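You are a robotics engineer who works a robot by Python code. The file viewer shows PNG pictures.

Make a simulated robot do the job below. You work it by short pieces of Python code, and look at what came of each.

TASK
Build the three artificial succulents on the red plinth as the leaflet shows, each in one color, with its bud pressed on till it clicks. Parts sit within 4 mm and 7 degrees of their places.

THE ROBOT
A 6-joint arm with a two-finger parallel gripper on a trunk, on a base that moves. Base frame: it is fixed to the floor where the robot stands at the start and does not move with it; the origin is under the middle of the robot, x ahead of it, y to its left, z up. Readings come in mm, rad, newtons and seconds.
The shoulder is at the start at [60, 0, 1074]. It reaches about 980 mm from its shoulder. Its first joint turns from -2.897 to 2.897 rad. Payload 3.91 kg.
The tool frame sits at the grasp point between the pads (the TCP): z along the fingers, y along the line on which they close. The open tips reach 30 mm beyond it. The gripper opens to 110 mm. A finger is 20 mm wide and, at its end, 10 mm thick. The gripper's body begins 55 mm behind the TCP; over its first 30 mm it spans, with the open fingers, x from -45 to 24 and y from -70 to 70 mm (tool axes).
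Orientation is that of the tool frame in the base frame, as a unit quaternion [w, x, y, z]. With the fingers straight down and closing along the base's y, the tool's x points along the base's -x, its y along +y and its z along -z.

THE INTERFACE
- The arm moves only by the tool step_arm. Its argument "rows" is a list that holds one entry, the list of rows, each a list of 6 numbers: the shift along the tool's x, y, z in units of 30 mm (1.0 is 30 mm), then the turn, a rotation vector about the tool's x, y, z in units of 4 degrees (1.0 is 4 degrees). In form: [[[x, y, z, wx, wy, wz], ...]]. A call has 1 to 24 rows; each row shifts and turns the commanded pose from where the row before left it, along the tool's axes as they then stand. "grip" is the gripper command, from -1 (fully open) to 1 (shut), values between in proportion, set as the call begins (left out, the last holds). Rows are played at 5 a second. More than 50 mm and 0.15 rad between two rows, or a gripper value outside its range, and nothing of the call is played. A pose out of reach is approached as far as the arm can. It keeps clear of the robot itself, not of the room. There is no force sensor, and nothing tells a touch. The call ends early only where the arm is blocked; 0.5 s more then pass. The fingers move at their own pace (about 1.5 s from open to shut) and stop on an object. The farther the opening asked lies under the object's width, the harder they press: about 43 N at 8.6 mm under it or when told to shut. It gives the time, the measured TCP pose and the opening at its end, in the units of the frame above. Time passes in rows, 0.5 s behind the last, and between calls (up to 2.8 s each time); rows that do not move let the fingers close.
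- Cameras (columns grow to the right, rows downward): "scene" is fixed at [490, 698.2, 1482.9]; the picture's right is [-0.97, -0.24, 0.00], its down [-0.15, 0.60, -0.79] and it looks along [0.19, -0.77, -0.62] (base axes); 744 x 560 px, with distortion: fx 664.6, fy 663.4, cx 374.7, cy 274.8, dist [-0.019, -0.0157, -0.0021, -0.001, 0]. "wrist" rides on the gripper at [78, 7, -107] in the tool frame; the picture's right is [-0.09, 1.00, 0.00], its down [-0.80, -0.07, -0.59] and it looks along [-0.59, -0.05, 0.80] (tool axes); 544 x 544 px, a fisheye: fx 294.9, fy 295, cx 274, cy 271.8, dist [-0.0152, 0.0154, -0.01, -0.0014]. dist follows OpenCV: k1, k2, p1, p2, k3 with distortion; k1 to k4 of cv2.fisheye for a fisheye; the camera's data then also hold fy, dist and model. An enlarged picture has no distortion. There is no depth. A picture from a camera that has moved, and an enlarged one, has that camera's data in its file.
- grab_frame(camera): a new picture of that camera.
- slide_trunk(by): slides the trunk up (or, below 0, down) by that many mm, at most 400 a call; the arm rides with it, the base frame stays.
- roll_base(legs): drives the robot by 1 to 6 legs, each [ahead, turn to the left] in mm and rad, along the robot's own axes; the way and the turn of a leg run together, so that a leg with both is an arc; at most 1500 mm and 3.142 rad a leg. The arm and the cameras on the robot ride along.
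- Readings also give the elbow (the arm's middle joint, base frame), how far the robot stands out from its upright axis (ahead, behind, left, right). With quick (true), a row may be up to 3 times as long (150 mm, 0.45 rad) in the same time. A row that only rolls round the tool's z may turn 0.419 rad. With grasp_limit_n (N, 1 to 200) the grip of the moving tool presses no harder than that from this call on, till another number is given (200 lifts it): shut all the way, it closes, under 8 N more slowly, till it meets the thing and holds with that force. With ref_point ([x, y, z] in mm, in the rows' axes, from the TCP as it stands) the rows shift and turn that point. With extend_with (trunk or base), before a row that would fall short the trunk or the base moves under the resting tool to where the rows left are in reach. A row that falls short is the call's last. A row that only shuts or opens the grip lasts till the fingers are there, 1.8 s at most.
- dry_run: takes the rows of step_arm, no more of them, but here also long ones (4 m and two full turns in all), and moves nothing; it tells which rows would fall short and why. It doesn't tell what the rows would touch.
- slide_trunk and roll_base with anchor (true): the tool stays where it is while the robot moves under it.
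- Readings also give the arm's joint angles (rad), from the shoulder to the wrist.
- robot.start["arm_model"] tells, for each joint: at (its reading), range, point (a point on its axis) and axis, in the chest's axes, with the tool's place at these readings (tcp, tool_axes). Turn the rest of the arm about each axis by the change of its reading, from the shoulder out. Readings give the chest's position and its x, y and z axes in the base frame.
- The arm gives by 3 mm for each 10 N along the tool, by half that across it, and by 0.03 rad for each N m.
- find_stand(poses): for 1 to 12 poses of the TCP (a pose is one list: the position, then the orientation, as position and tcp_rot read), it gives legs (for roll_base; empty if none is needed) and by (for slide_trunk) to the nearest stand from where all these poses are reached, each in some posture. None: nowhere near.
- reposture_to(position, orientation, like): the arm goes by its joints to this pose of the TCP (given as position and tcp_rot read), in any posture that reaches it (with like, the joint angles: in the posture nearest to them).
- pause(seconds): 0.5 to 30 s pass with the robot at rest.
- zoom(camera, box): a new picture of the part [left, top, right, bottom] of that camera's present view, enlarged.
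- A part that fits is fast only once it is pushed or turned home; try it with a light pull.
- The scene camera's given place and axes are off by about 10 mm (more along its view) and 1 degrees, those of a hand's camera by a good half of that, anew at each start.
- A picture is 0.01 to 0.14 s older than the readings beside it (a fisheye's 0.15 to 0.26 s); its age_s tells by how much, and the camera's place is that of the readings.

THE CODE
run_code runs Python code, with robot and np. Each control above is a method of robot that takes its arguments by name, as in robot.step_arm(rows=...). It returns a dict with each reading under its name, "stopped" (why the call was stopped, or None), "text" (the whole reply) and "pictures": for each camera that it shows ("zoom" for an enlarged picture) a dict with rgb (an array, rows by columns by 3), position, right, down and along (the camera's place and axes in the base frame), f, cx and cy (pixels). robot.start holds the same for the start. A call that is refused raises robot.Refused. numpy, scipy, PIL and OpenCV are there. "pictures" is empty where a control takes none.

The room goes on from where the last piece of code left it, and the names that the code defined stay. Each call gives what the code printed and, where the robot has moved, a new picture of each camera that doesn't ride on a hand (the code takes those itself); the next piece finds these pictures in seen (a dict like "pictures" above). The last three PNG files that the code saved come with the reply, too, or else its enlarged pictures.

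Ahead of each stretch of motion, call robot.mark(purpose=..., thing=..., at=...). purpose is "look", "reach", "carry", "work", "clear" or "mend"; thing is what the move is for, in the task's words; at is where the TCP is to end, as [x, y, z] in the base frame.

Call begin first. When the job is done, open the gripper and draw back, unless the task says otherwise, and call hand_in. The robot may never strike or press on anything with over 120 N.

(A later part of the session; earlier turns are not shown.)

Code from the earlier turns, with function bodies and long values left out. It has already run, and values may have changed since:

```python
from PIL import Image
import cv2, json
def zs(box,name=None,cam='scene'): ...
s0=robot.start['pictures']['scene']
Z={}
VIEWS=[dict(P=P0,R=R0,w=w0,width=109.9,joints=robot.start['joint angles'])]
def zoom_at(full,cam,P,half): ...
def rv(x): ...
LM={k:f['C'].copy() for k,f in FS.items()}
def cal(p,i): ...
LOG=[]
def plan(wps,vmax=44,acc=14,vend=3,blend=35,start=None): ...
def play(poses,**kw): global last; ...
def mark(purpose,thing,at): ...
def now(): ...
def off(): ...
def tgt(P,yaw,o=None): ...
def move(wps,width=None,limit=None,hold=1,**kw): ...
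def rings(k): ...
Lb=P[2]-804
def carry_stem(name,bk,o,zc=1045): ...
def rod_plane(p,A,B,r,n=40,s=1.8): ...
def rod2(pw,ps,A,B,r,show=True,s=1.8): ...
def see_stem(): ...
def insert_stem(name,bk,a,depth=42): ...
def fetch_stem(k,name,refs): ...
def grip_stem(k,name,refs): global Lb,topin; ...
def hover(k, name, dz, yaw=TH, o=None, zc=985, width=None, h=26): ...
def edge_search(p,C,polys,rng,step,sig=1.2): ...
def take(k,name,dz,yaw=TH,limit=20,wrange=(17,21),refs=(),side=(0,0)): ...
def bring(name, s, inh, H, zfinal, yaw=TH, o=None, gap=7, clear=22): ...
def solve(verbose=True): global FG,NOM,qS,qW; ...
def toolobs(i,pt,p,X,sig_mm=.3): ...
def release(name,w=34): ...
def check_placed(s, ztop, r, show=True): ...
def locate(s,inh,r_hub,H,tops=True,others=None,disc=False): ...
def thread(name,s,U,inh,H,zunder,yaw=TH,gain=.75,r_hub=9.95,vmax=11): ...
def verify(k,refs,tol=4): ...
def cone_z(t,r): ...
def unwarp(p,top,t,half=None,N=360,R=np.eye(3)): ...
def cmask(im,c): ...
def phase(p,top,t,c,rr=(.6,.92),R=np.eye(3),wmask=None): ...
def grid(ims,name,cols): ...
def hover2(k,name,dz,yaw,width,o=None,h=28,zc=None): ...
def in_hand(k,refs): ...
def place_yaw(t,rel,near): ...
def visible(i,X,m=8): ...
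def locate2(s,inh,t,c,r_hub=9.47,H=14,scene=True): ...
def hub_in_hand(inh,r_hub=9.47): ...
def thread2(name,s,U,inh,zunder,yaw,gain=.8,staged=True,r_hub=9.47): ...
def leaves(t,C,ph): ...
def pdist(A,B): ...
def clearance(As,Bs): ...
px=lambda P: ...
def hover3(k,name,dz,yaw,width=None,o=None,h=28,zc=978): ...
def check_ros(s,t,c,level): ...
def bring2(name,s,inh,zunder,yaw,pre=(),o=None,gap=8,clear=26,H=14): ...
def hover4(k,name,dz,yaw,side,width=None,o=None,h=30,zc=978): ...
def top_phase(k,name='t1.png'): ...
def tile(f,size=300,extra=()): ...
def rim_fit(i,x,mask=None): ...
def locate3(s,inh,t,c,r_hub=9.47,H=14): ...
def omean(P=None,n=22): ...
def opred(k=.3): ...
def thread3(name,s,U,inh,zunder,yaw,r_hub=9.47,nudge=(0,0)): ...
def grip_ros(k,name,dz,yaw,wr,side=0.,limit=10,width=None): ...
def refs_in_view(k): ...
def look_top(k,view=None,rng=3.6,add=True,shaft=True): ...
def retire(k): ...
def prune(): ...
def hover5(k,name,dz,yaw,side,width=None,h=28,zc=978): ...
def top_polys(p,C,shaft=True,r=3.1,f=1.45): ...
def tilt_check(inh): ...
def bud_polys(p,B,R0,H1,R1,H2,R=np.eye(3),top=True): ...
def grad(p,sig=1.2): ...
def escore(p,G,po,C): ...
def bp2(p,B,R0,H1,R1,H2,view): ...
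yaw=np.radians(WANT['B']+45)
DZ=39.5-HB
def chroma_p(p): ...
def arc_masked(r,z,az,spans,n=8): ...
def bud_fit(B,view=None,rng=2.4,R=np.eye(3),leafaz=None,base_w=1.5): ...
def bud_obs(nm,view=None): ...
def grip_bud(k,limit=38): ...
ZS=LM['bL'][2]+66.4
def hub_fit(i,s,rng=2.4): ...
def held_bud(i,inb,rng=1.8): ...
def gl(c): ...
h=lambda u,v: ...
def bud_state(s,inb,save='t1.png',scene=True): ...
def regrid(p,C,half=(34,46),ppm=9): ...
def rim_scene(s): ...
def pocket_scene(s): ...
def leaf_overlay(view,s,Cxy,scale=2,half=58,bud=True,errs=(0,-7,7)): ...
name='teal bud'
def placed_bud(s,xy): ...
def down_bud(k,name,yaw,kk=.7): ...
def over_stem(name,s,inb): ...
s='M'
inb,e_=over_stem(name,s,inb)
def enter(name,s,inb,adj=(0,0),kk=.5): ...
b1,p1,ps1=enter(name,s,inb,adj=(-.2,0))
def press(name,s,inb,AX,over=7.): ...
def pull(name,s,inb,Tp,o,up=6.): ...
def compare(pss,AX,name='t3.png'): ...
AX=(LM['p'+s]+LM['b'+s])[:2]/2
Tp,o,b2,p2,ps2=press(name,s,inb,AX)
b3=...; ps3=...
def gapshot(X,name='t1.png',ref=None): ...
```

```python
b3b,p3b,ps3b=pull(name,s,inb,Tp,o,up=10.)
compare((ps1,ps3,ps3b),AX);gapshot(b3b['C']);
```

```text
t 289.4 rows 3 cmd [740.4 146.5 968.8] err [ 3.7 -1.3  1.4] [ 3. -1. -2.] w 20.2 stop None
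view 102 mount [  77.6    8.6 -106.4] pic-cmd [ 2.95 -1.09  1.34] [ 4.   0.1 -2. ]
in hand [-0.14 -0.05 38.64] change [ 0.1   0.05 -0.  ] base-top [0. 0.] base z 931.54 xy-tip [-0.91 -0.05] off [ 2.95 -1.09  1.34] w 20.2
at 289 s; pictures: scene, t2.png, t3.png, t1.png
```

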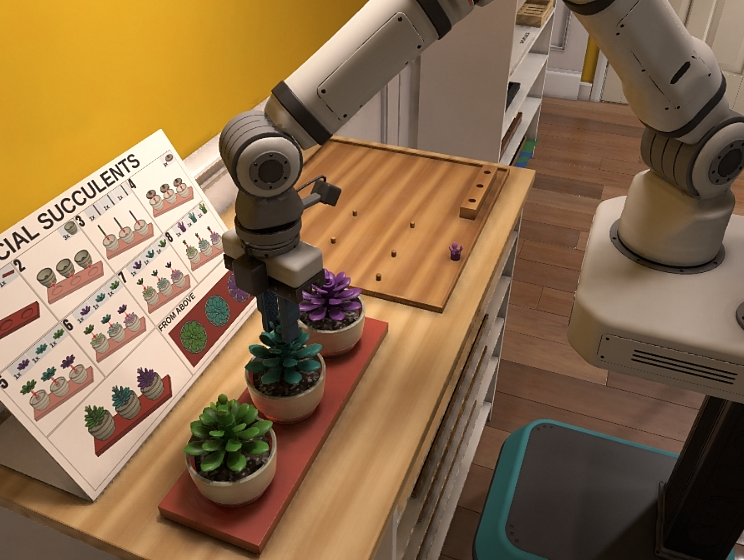

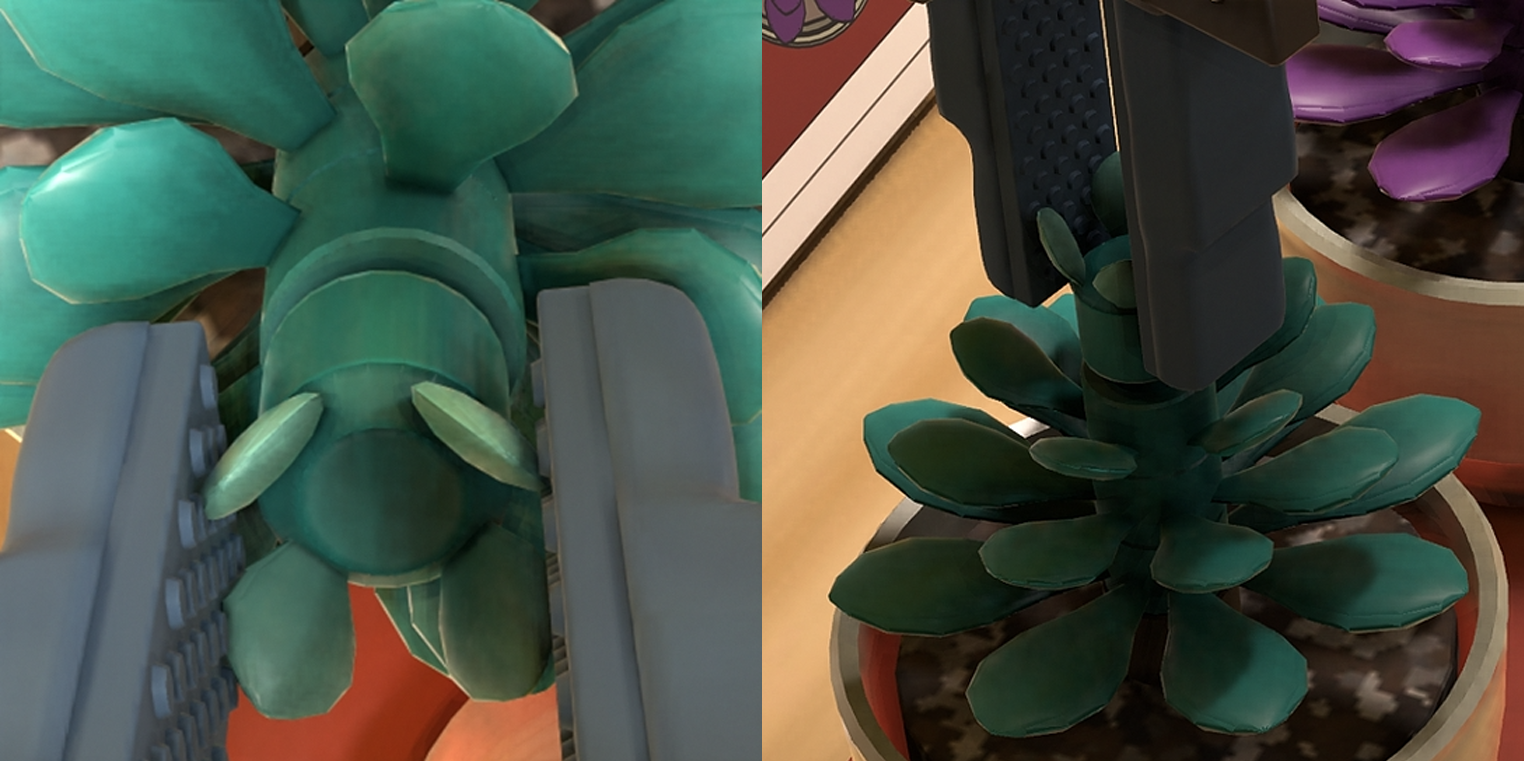

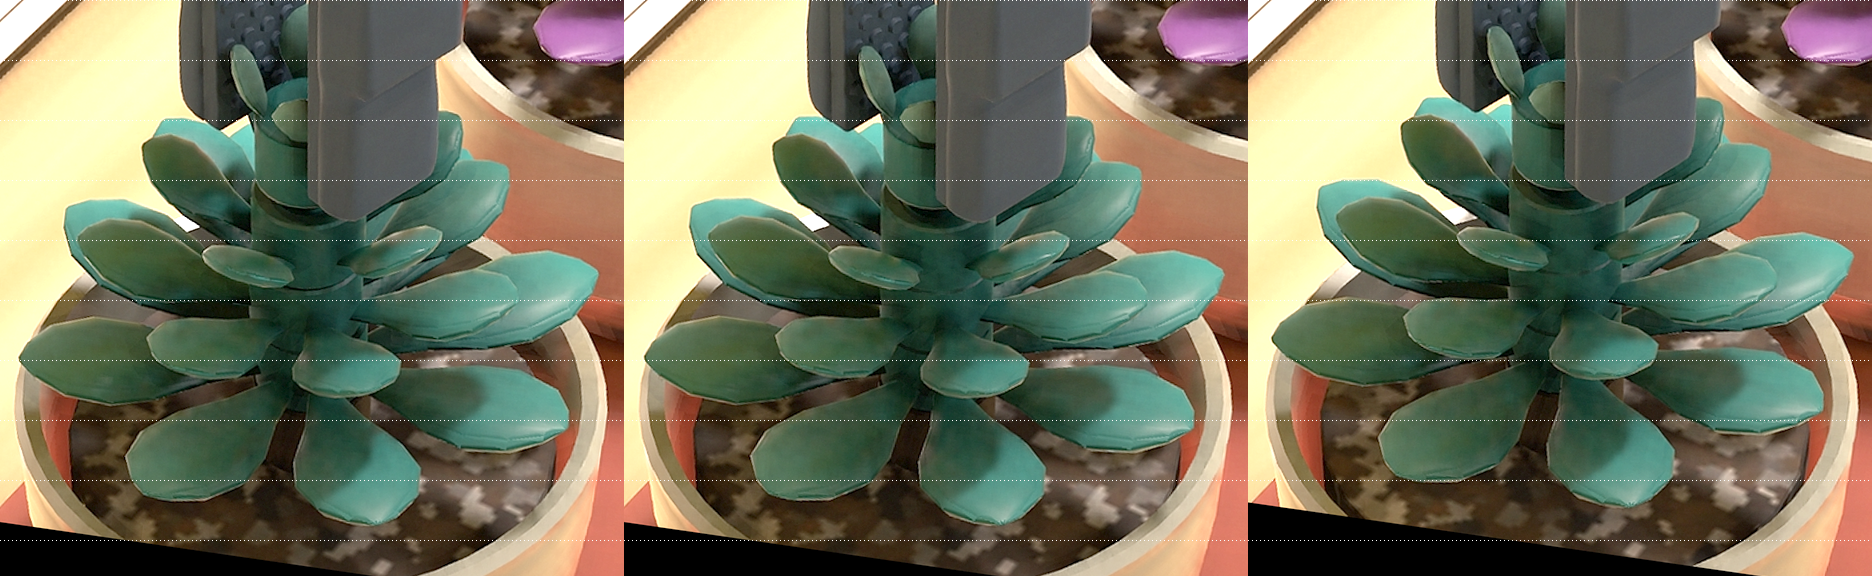

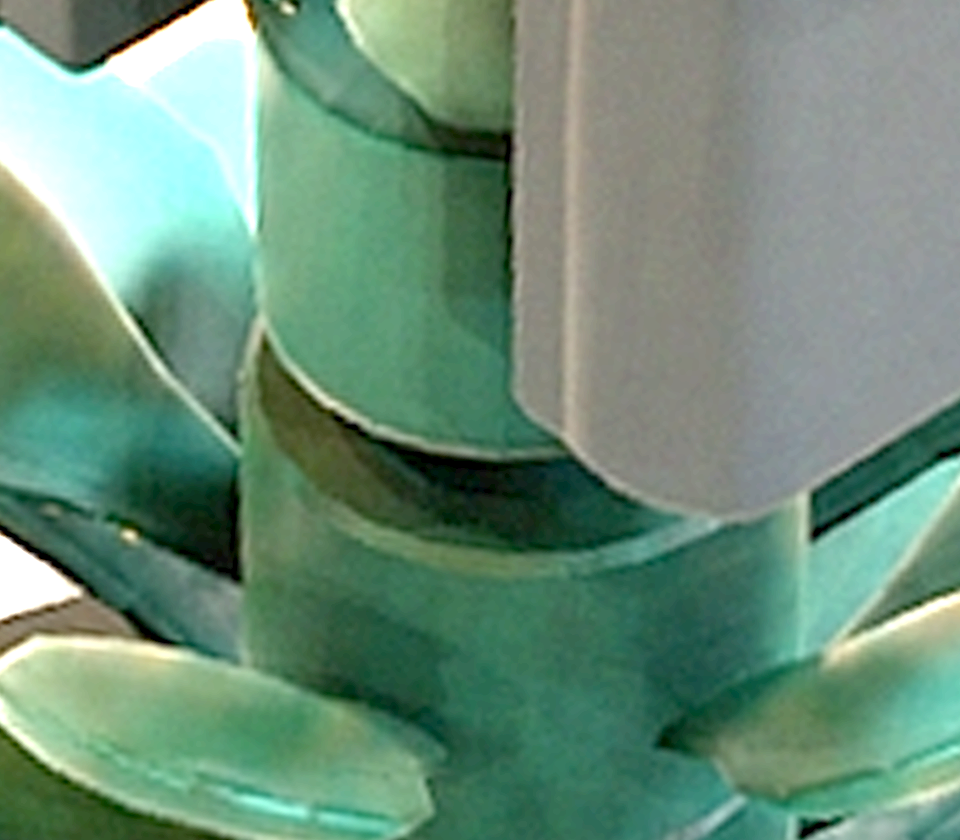

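```python
ims=[cv2.resize(VIEWS[j]['w']['rgb'][120:400,130:410],None,fx=2,fy=2,interpolation=cv2.INTER_CUBIC) for j in (17,18,19,20,22,23)]
Image.fromarray(np.vstack([np.hstack(ims[:3]),np.hstack(ims[3:])])).save('t1.png')
p=zs([80,175,175,270]);Image.fromarray(cv2.resize(p['rgb'],None,fx=1.8,fy=1.8,interpolation=cv2.INTER_CUBIC)).save('t2.png')
print(list(Z.keys()) if 'Z' in globals() else None, Lb)
```

```text
['a', 'b', 'c', 'd', 'e', 'p', 'q'] 97.57160440835708
at 289 s; pictures: t1.png, t2.png
```

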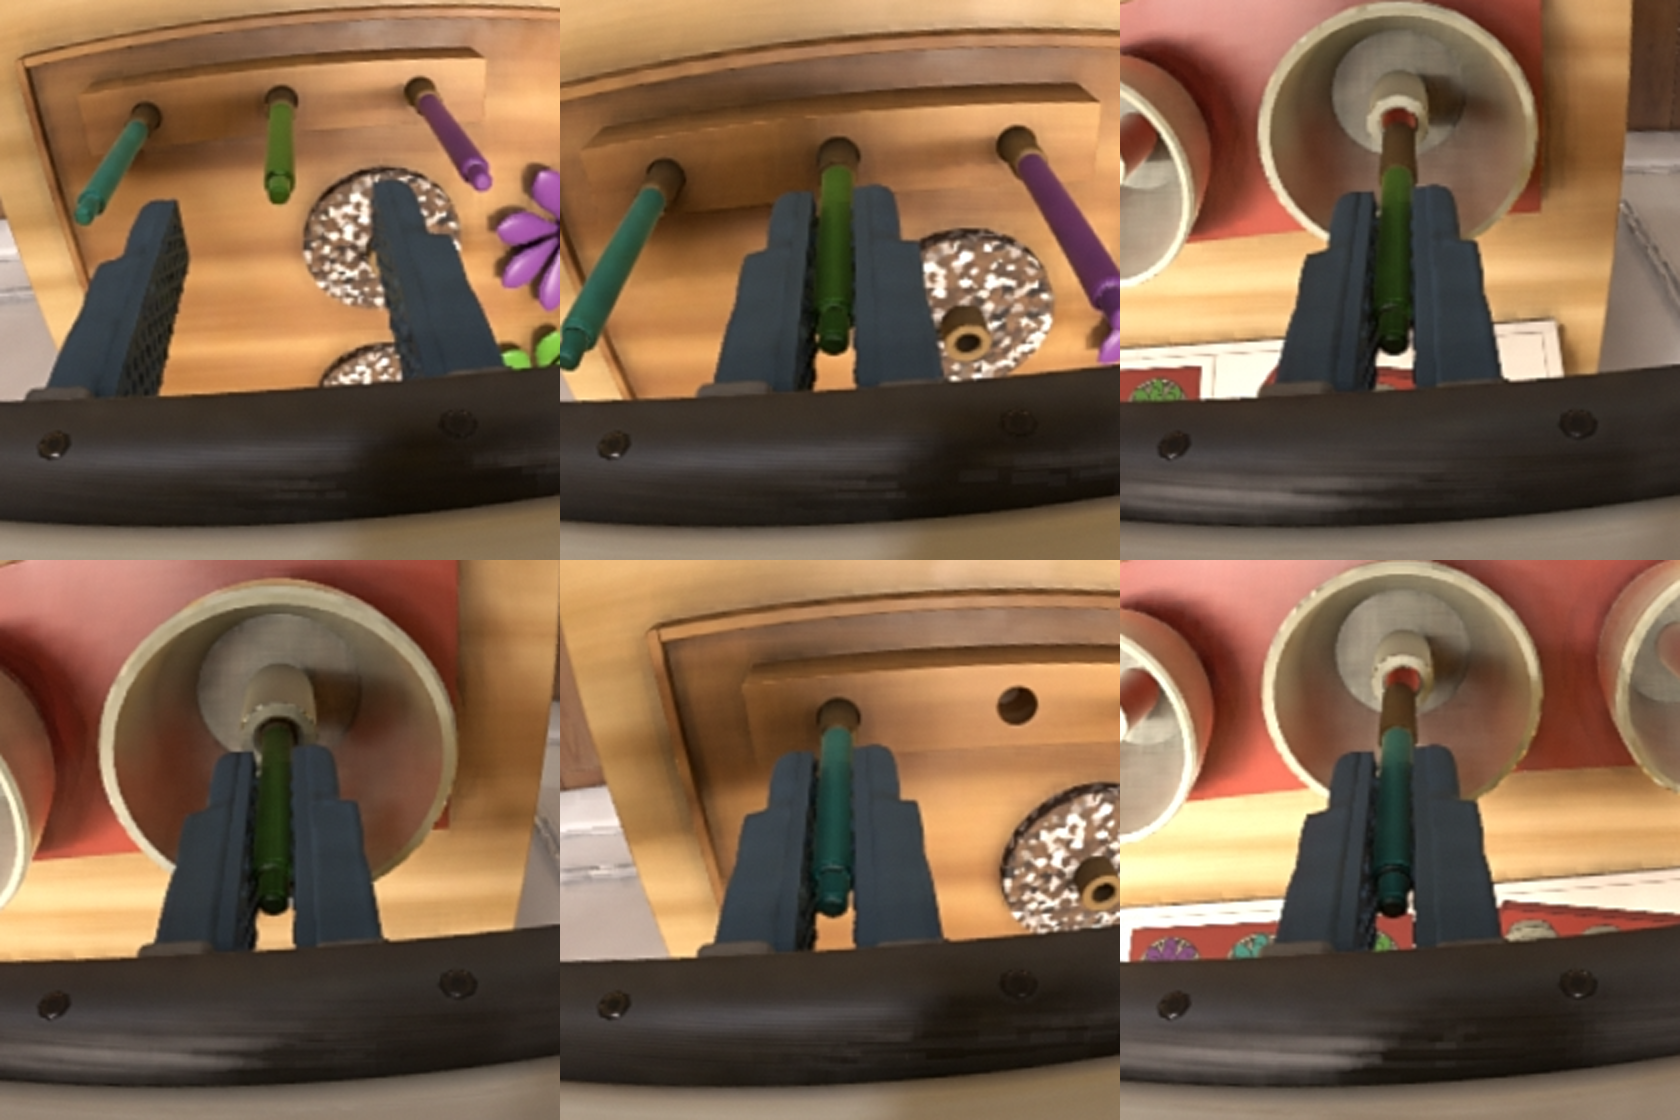

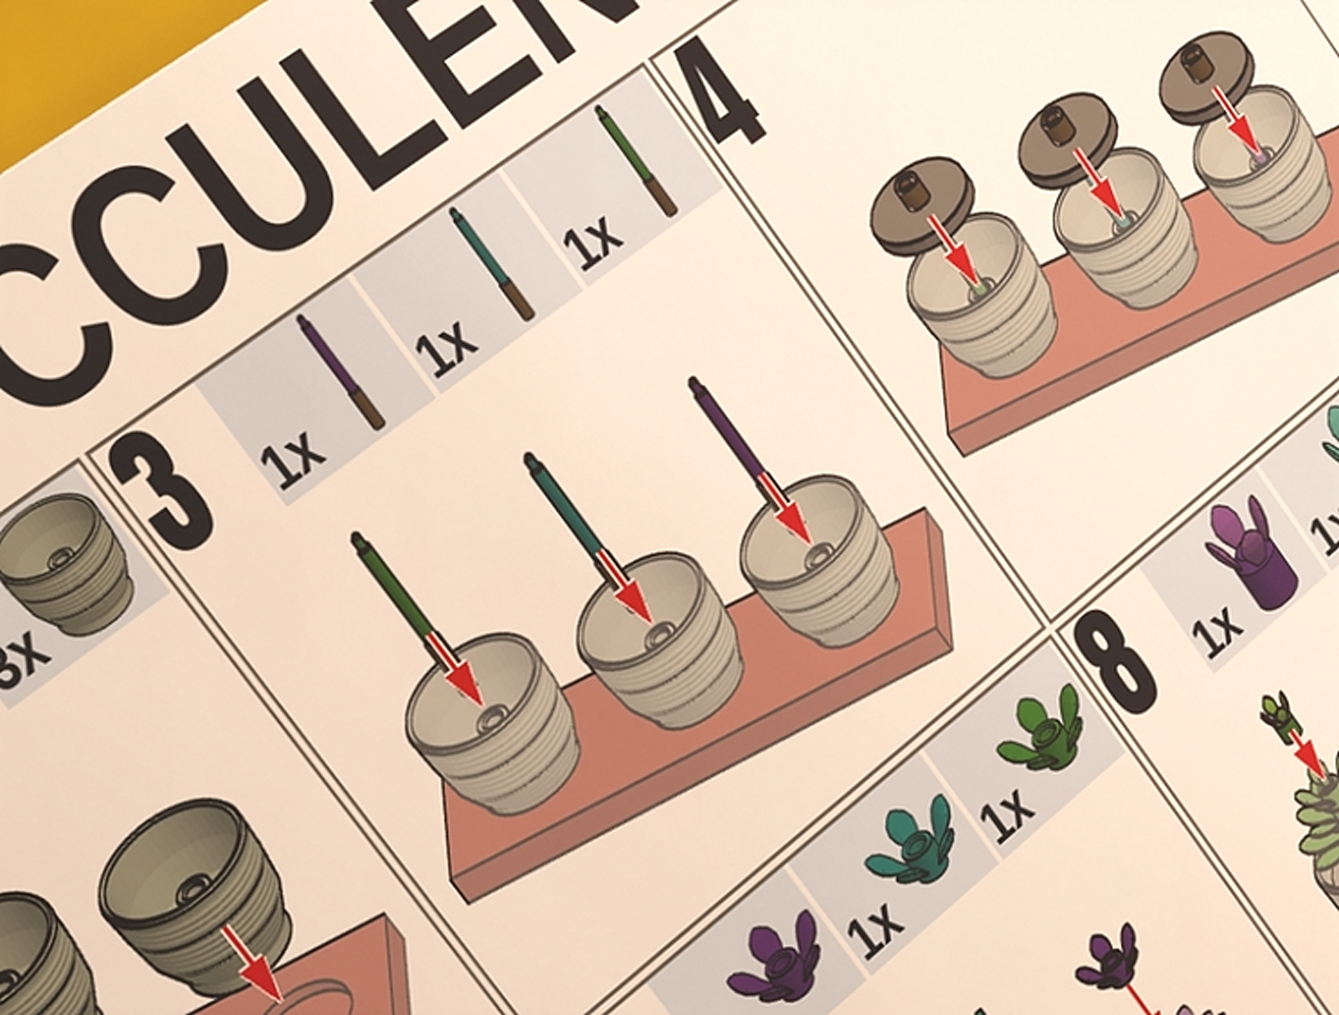

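```python
def set_down(name,s,inb,Tp,o,dxy=(0,0)):
    Tq=Tp+np.r_[dxy,0];mark('work',name,Tq);move([tgt(Tq-[0,0,1.8],yaw,o)],vmax=4,acc=3,vend=1.5,hold=0)
    b4,p4,ps4=bud_state(s,inb);i=len(VIEWS)-1;P,R=now();az=np.degrees(np.arctan2(R[1,0],R[0,0]))
    X,p,im1=rim_scene(s);fr_=rim_fit(i,s,lambda a,E:np.abs((a-az+180)%360-180)<75)
    print('rim scene',X.round(2),'was',LM['r'+s].round(2),'pocket',LM['p'+s].round(2),'rim wrist',fr_['C'].round(2),'bud wrist',b4['C'].round(2))
    Image.fromarray(leaf_overlay(i,s,b4['C'][:2])).save('t2.png');return b4,p4,ps4
b4,p4,ps4=set_down(name,s,inb,Tp,o,dxy=(-.4,.6));compare((ps1,ps2,ps4),AX)
```

```text
t 290.4 rows 4 cmd [740.  147.1 957. ] err [ 1.  -2.3  5.8] [ 5. -4. -4.] w 20.2 stop None
view 103 mount [  76.5    6.3 -106.9] pic-cmd [ 1.5  -2.08  5.95] [ 5.6 -3.  -3.4]
in hand [-0.13 -0.06 38.64] change [ 0.1   0.03 -0.  ] base-top [0.06 0.  ] base z 924.36 xy-tip [-2.62 -0.38] off [ 1.5  -2.08  5.95] w 20.2
rM d [-1.56  0.26] inl 0.16
rim scene [742.84 145.03 877.51] was [743.64 145.88 877.51] pocket [742.12 146.55 819.71] rim wrist [742.08 146.14 877.51] bud wrist [741.77 145.3  924.36]
at 290 s; pictures: scene, t1.png, t2.png, t3.png
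```

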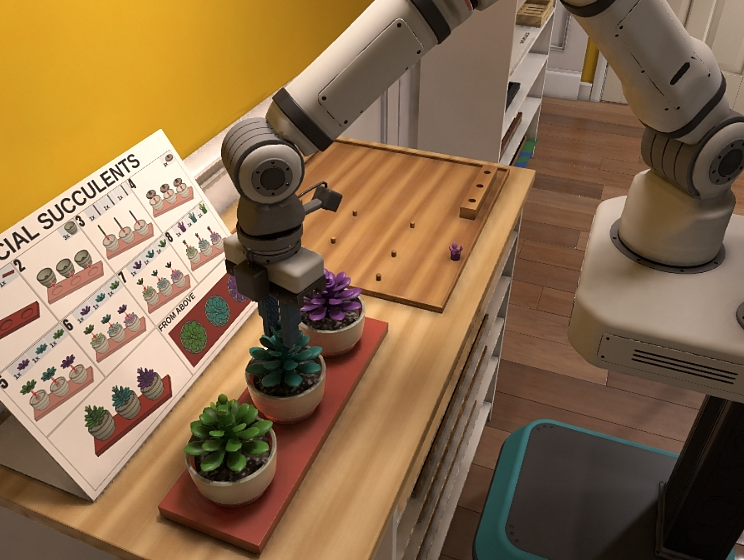

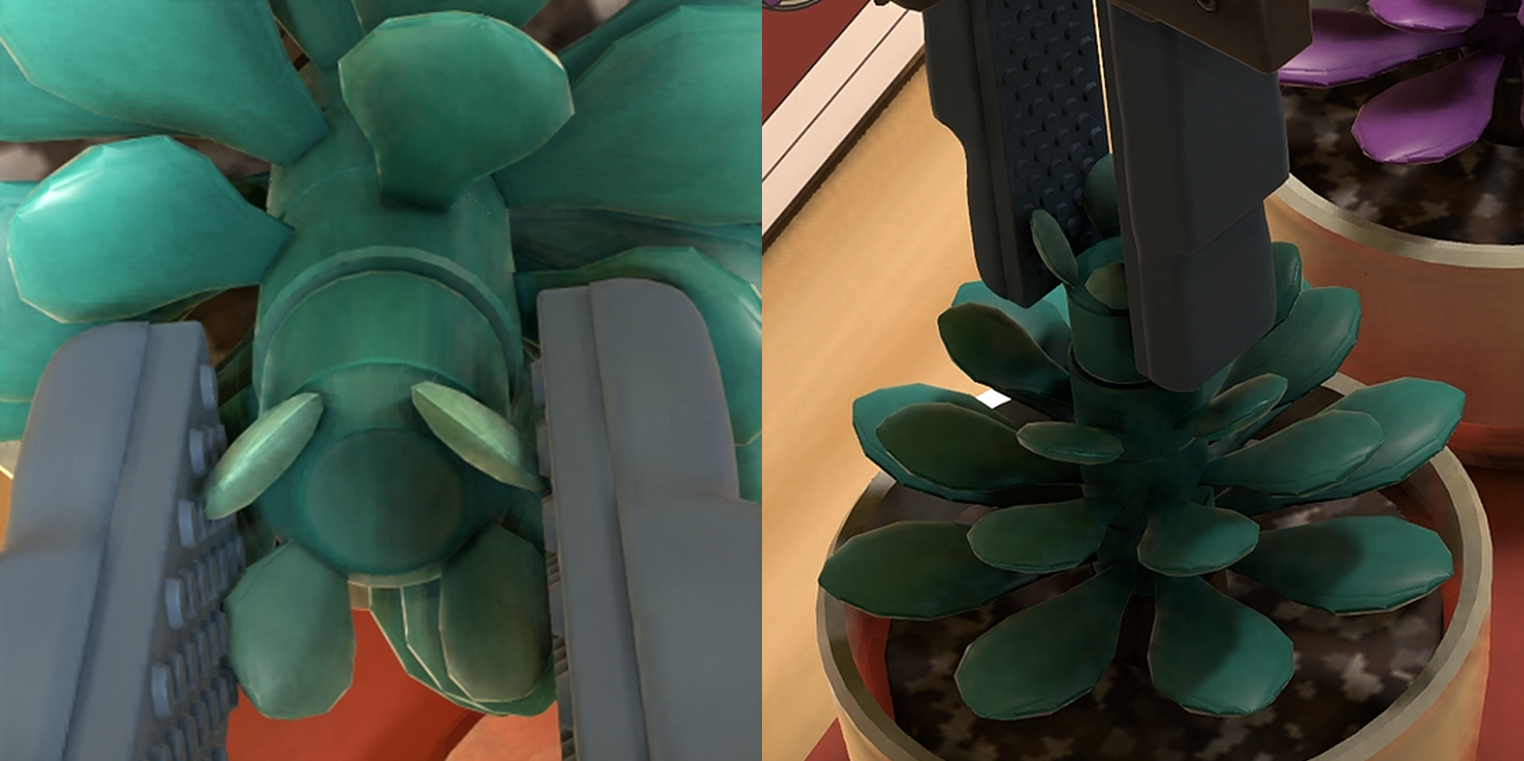

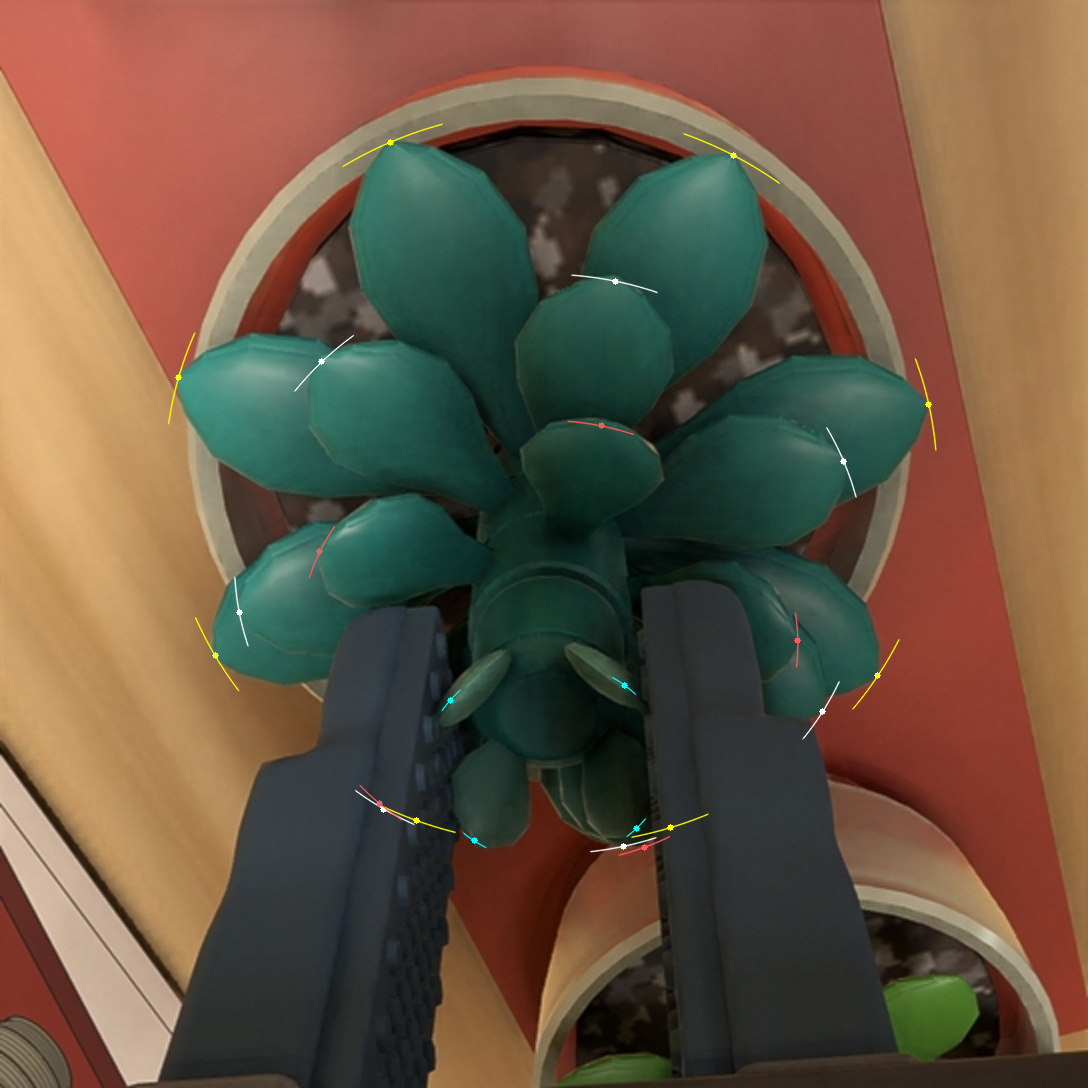

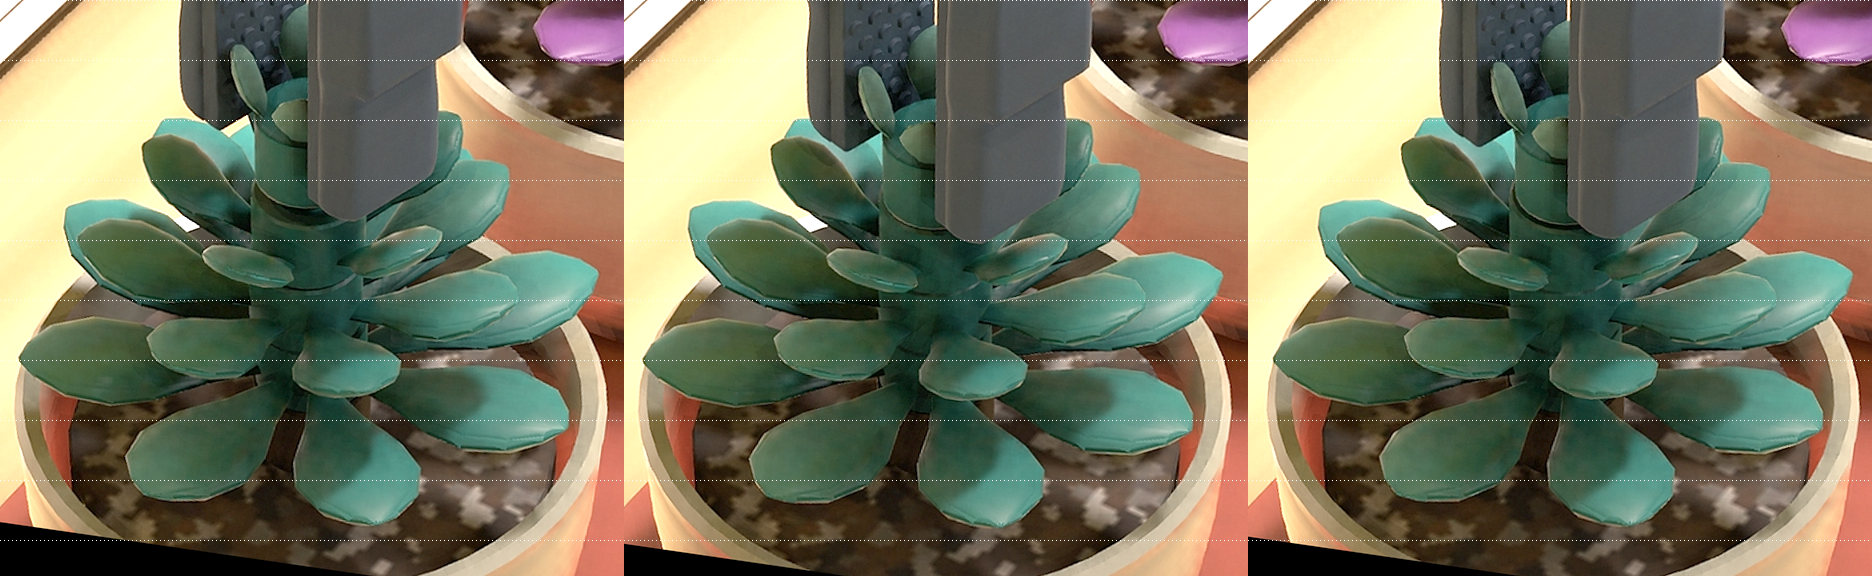

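```python
release('teal bud',w=32)
k='Bp';name='purple bud'
hover5(k,name,DZ,yaw,0.,h=30,zc=992)
q=bud_obs(k);bud_obs(k,'s');solve(False);P,R=now();print('rel',(R.T@(LM[k]-P)).round(2),'off',off()[0].round(2))
CM,im=placed_bud('M',b4['C'][:2]);Image.fromarray(np.hstack([q['im'],im])).save('t1.png')
```

```text
t 291.3 rows 1 cmd [740.  147.1 957. ] err [ 3.8 -2.4  2. ] [ 3.  7. -1.] w 32.3 stop None
t 294.7 rows 16 cmd [ 574.3 -243.4  870.8] err [1.9 1.9 2.9] [-1.  2. -2.] w 31.9 stop None
view 104 mount [  78.8    6.8 -107.3] pic-cmd [1.84 1.12 3.25] [-0.6  1.5 -2.4]
Bp 104 d [0.6  0.66] base-top [0.24 0.48] sc 0.61
Bp s d [ 0.06 -0.06] base-top [ 0.   -0.16] sc 0.56
rel [ 0.81 -1.16 53.27] off [1.42 0.8  3.03]
bud M [743.57 143.7  923.78] from pocket [ 1.44 -2.85]
at 295 s; pictures: scene, w.png, t1.png
```

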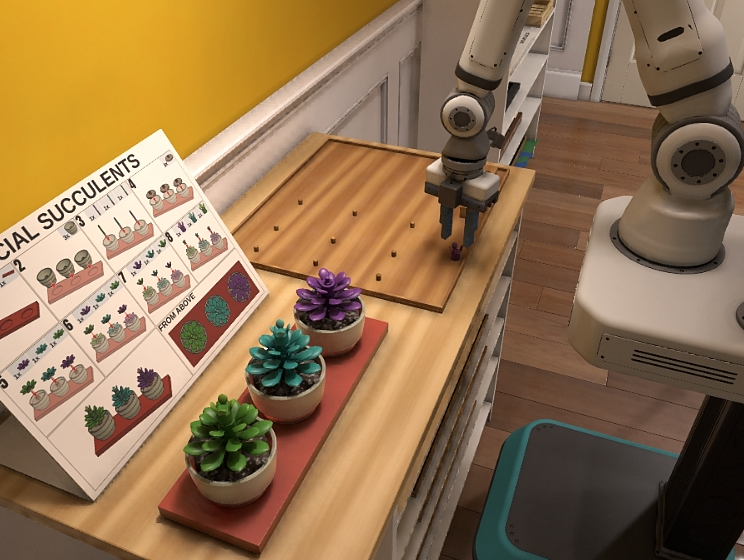

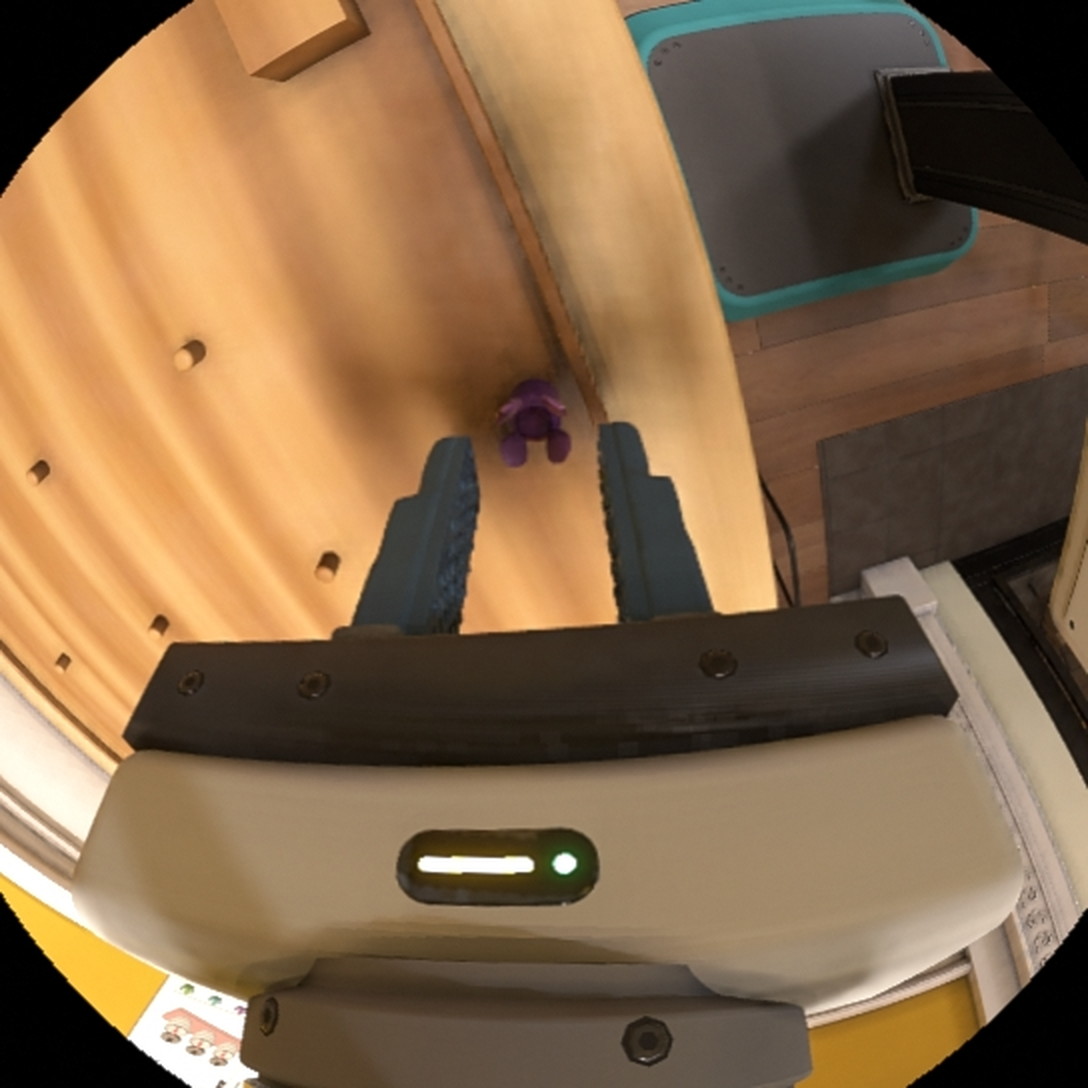

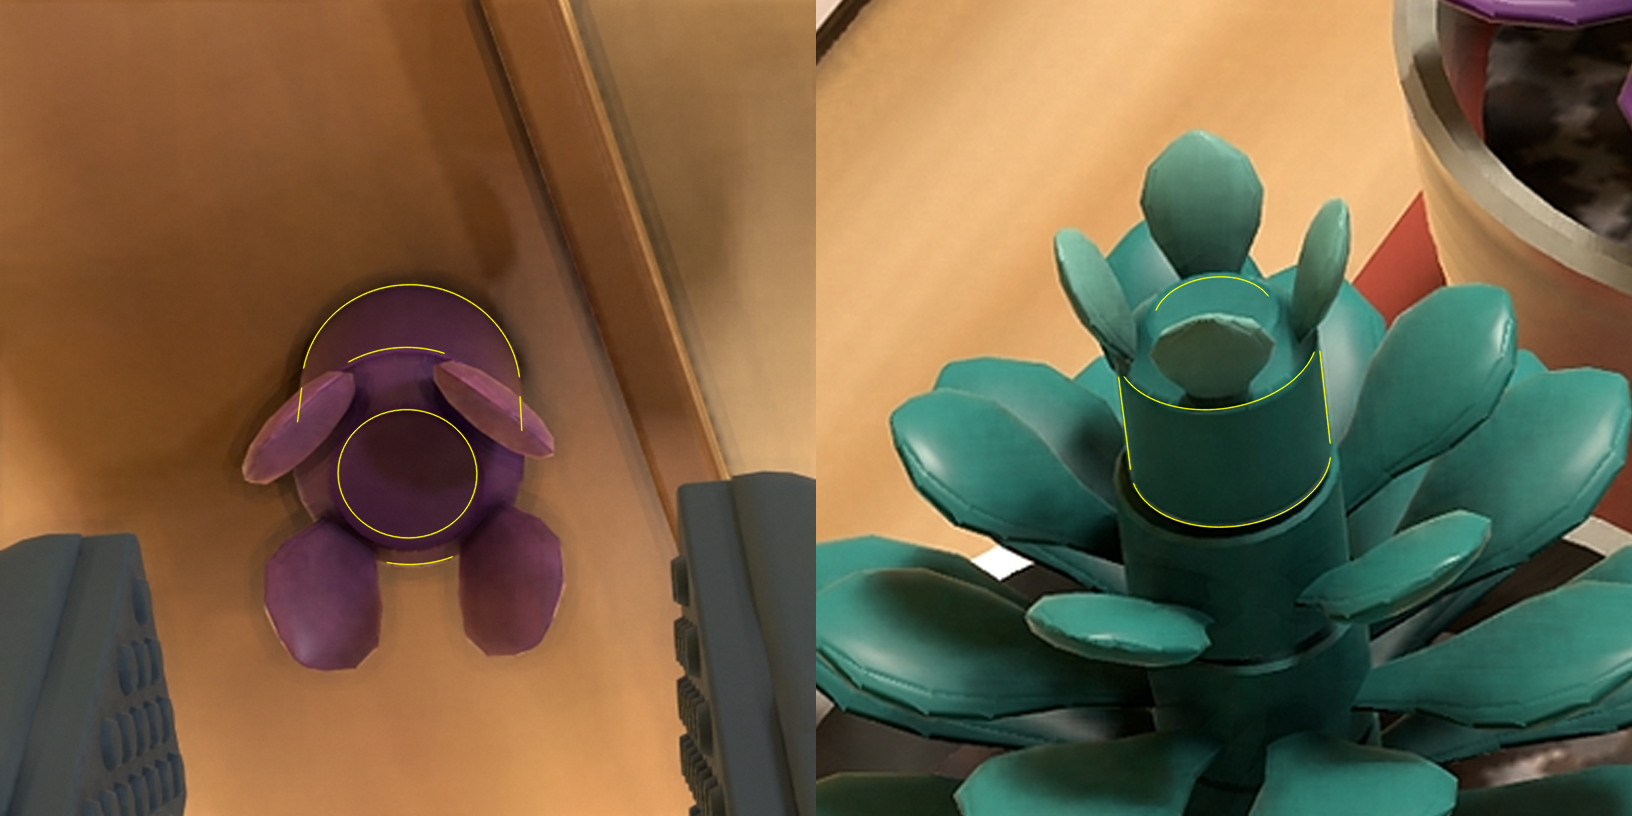

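```python
rel_=down_bud(k,name,yaw,kk=.55)
if abs(rel_[1])<.8 and abs(rel_[0])<1.6: inb,q=grip_bud(k)
```

```text
o [1.62 0.29 3.32]
t 296.0 rows 6 cmd [ 574.7 -244.1  840.5] err [2.3 0.1 2.5] [-1.  2. -2.] w 31.9 stop None
view 105 mount [  77.2    6.3 -106.9] pic-cmd [2.67 0.01 2.7 ] [-0.4  2.5 -2.1]
Bp 105 d [0.6  0.36] base-top [0.32 0.16] sc 0.67
rel [-0.27  0.67 22.36] off [ 2.23 -0.16  2.49]
t 297.1 rows 1 cmd [ 574.7 -244.1  840.5] err [2.1 0.4 2.3] [-1.  4. -2.] w 20.3 stop None
view 106 mount [  77.3    6.6 -106.7] pic-cmd [2.37 0.29 2.44] [ 0.   4.1 -2. ]
base in hand [-0.33  0.08 38.61] by top [-0.14 -0.09 38.61] tilt deg [-0.8  0.7] moved [0.6  0.12 0.  ]
at 297 s; pictures: scene, w.png, t1.png
```

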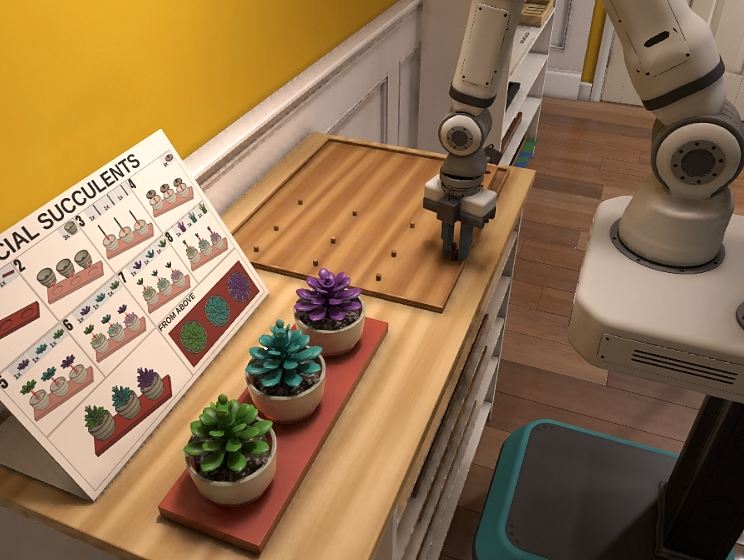

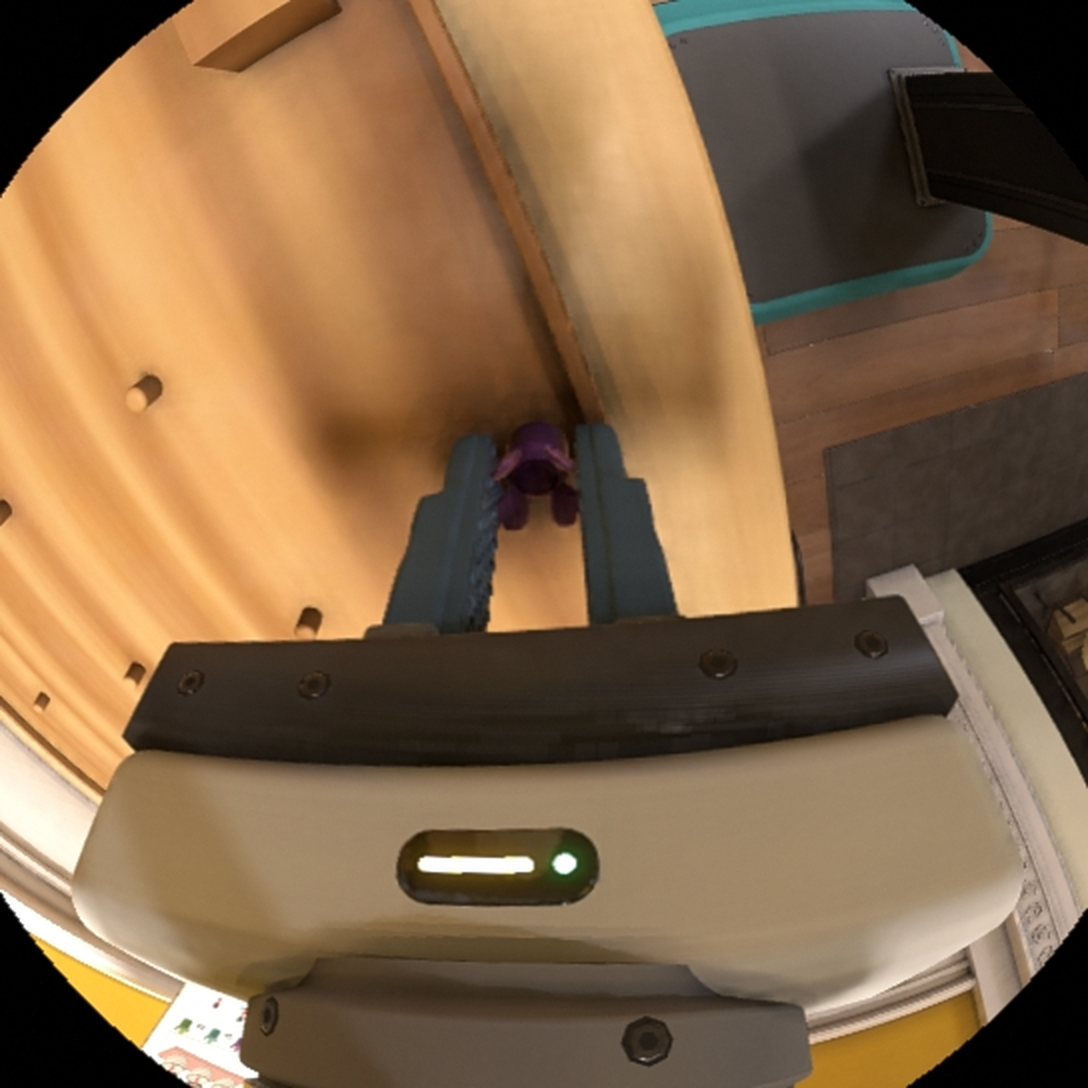

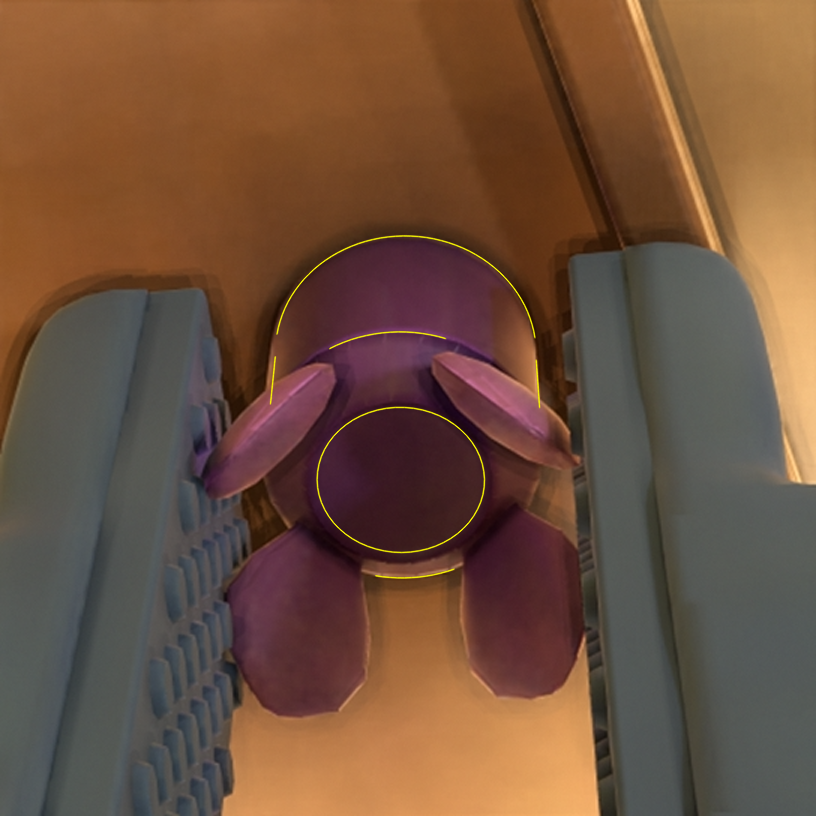

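```python
s='R';inb,e_=over_stem(name,s,inb);print(e_)
```

```text
tR s d [-0.05  0.  ] score 1.26
tip [722.98  18.28 932.81] hub [722.62  18.74 923.34] pocket [722.87  18.85 819.7 ] rim [722.5   17.83 877.48]
t 299.8 rows 13 cmd [720.8  18.7 974.6] err [ 2.5 -0.4  3.3] [-3.  1. -2.] w 20.2 stop None
view 107 mount [  78.8    7.1 -104.9] pic-cmd [ 2.29 -1.05  2.53] [-1.7 -0.4 -1.5]
hub d [-0.98 -1.35  0.  ] in hand [-2.000e-01 -2.000e-02  3.861e+01] was [-1.800e-01  2.000e-02  3.861e+01] base-top [0.12 0.   0.  ]
bud - hub [ 1.55  0.34 15.2 ] tip - hub [ 0.36 -0.45  9.47]
bud - tip [0.97 0.18 6.17] off [ 3.02 -0.4   2.94]
[1.17387386 0.4790308  5.60629132]
at 300 s; pictures: scene, w.png, t1.png
```

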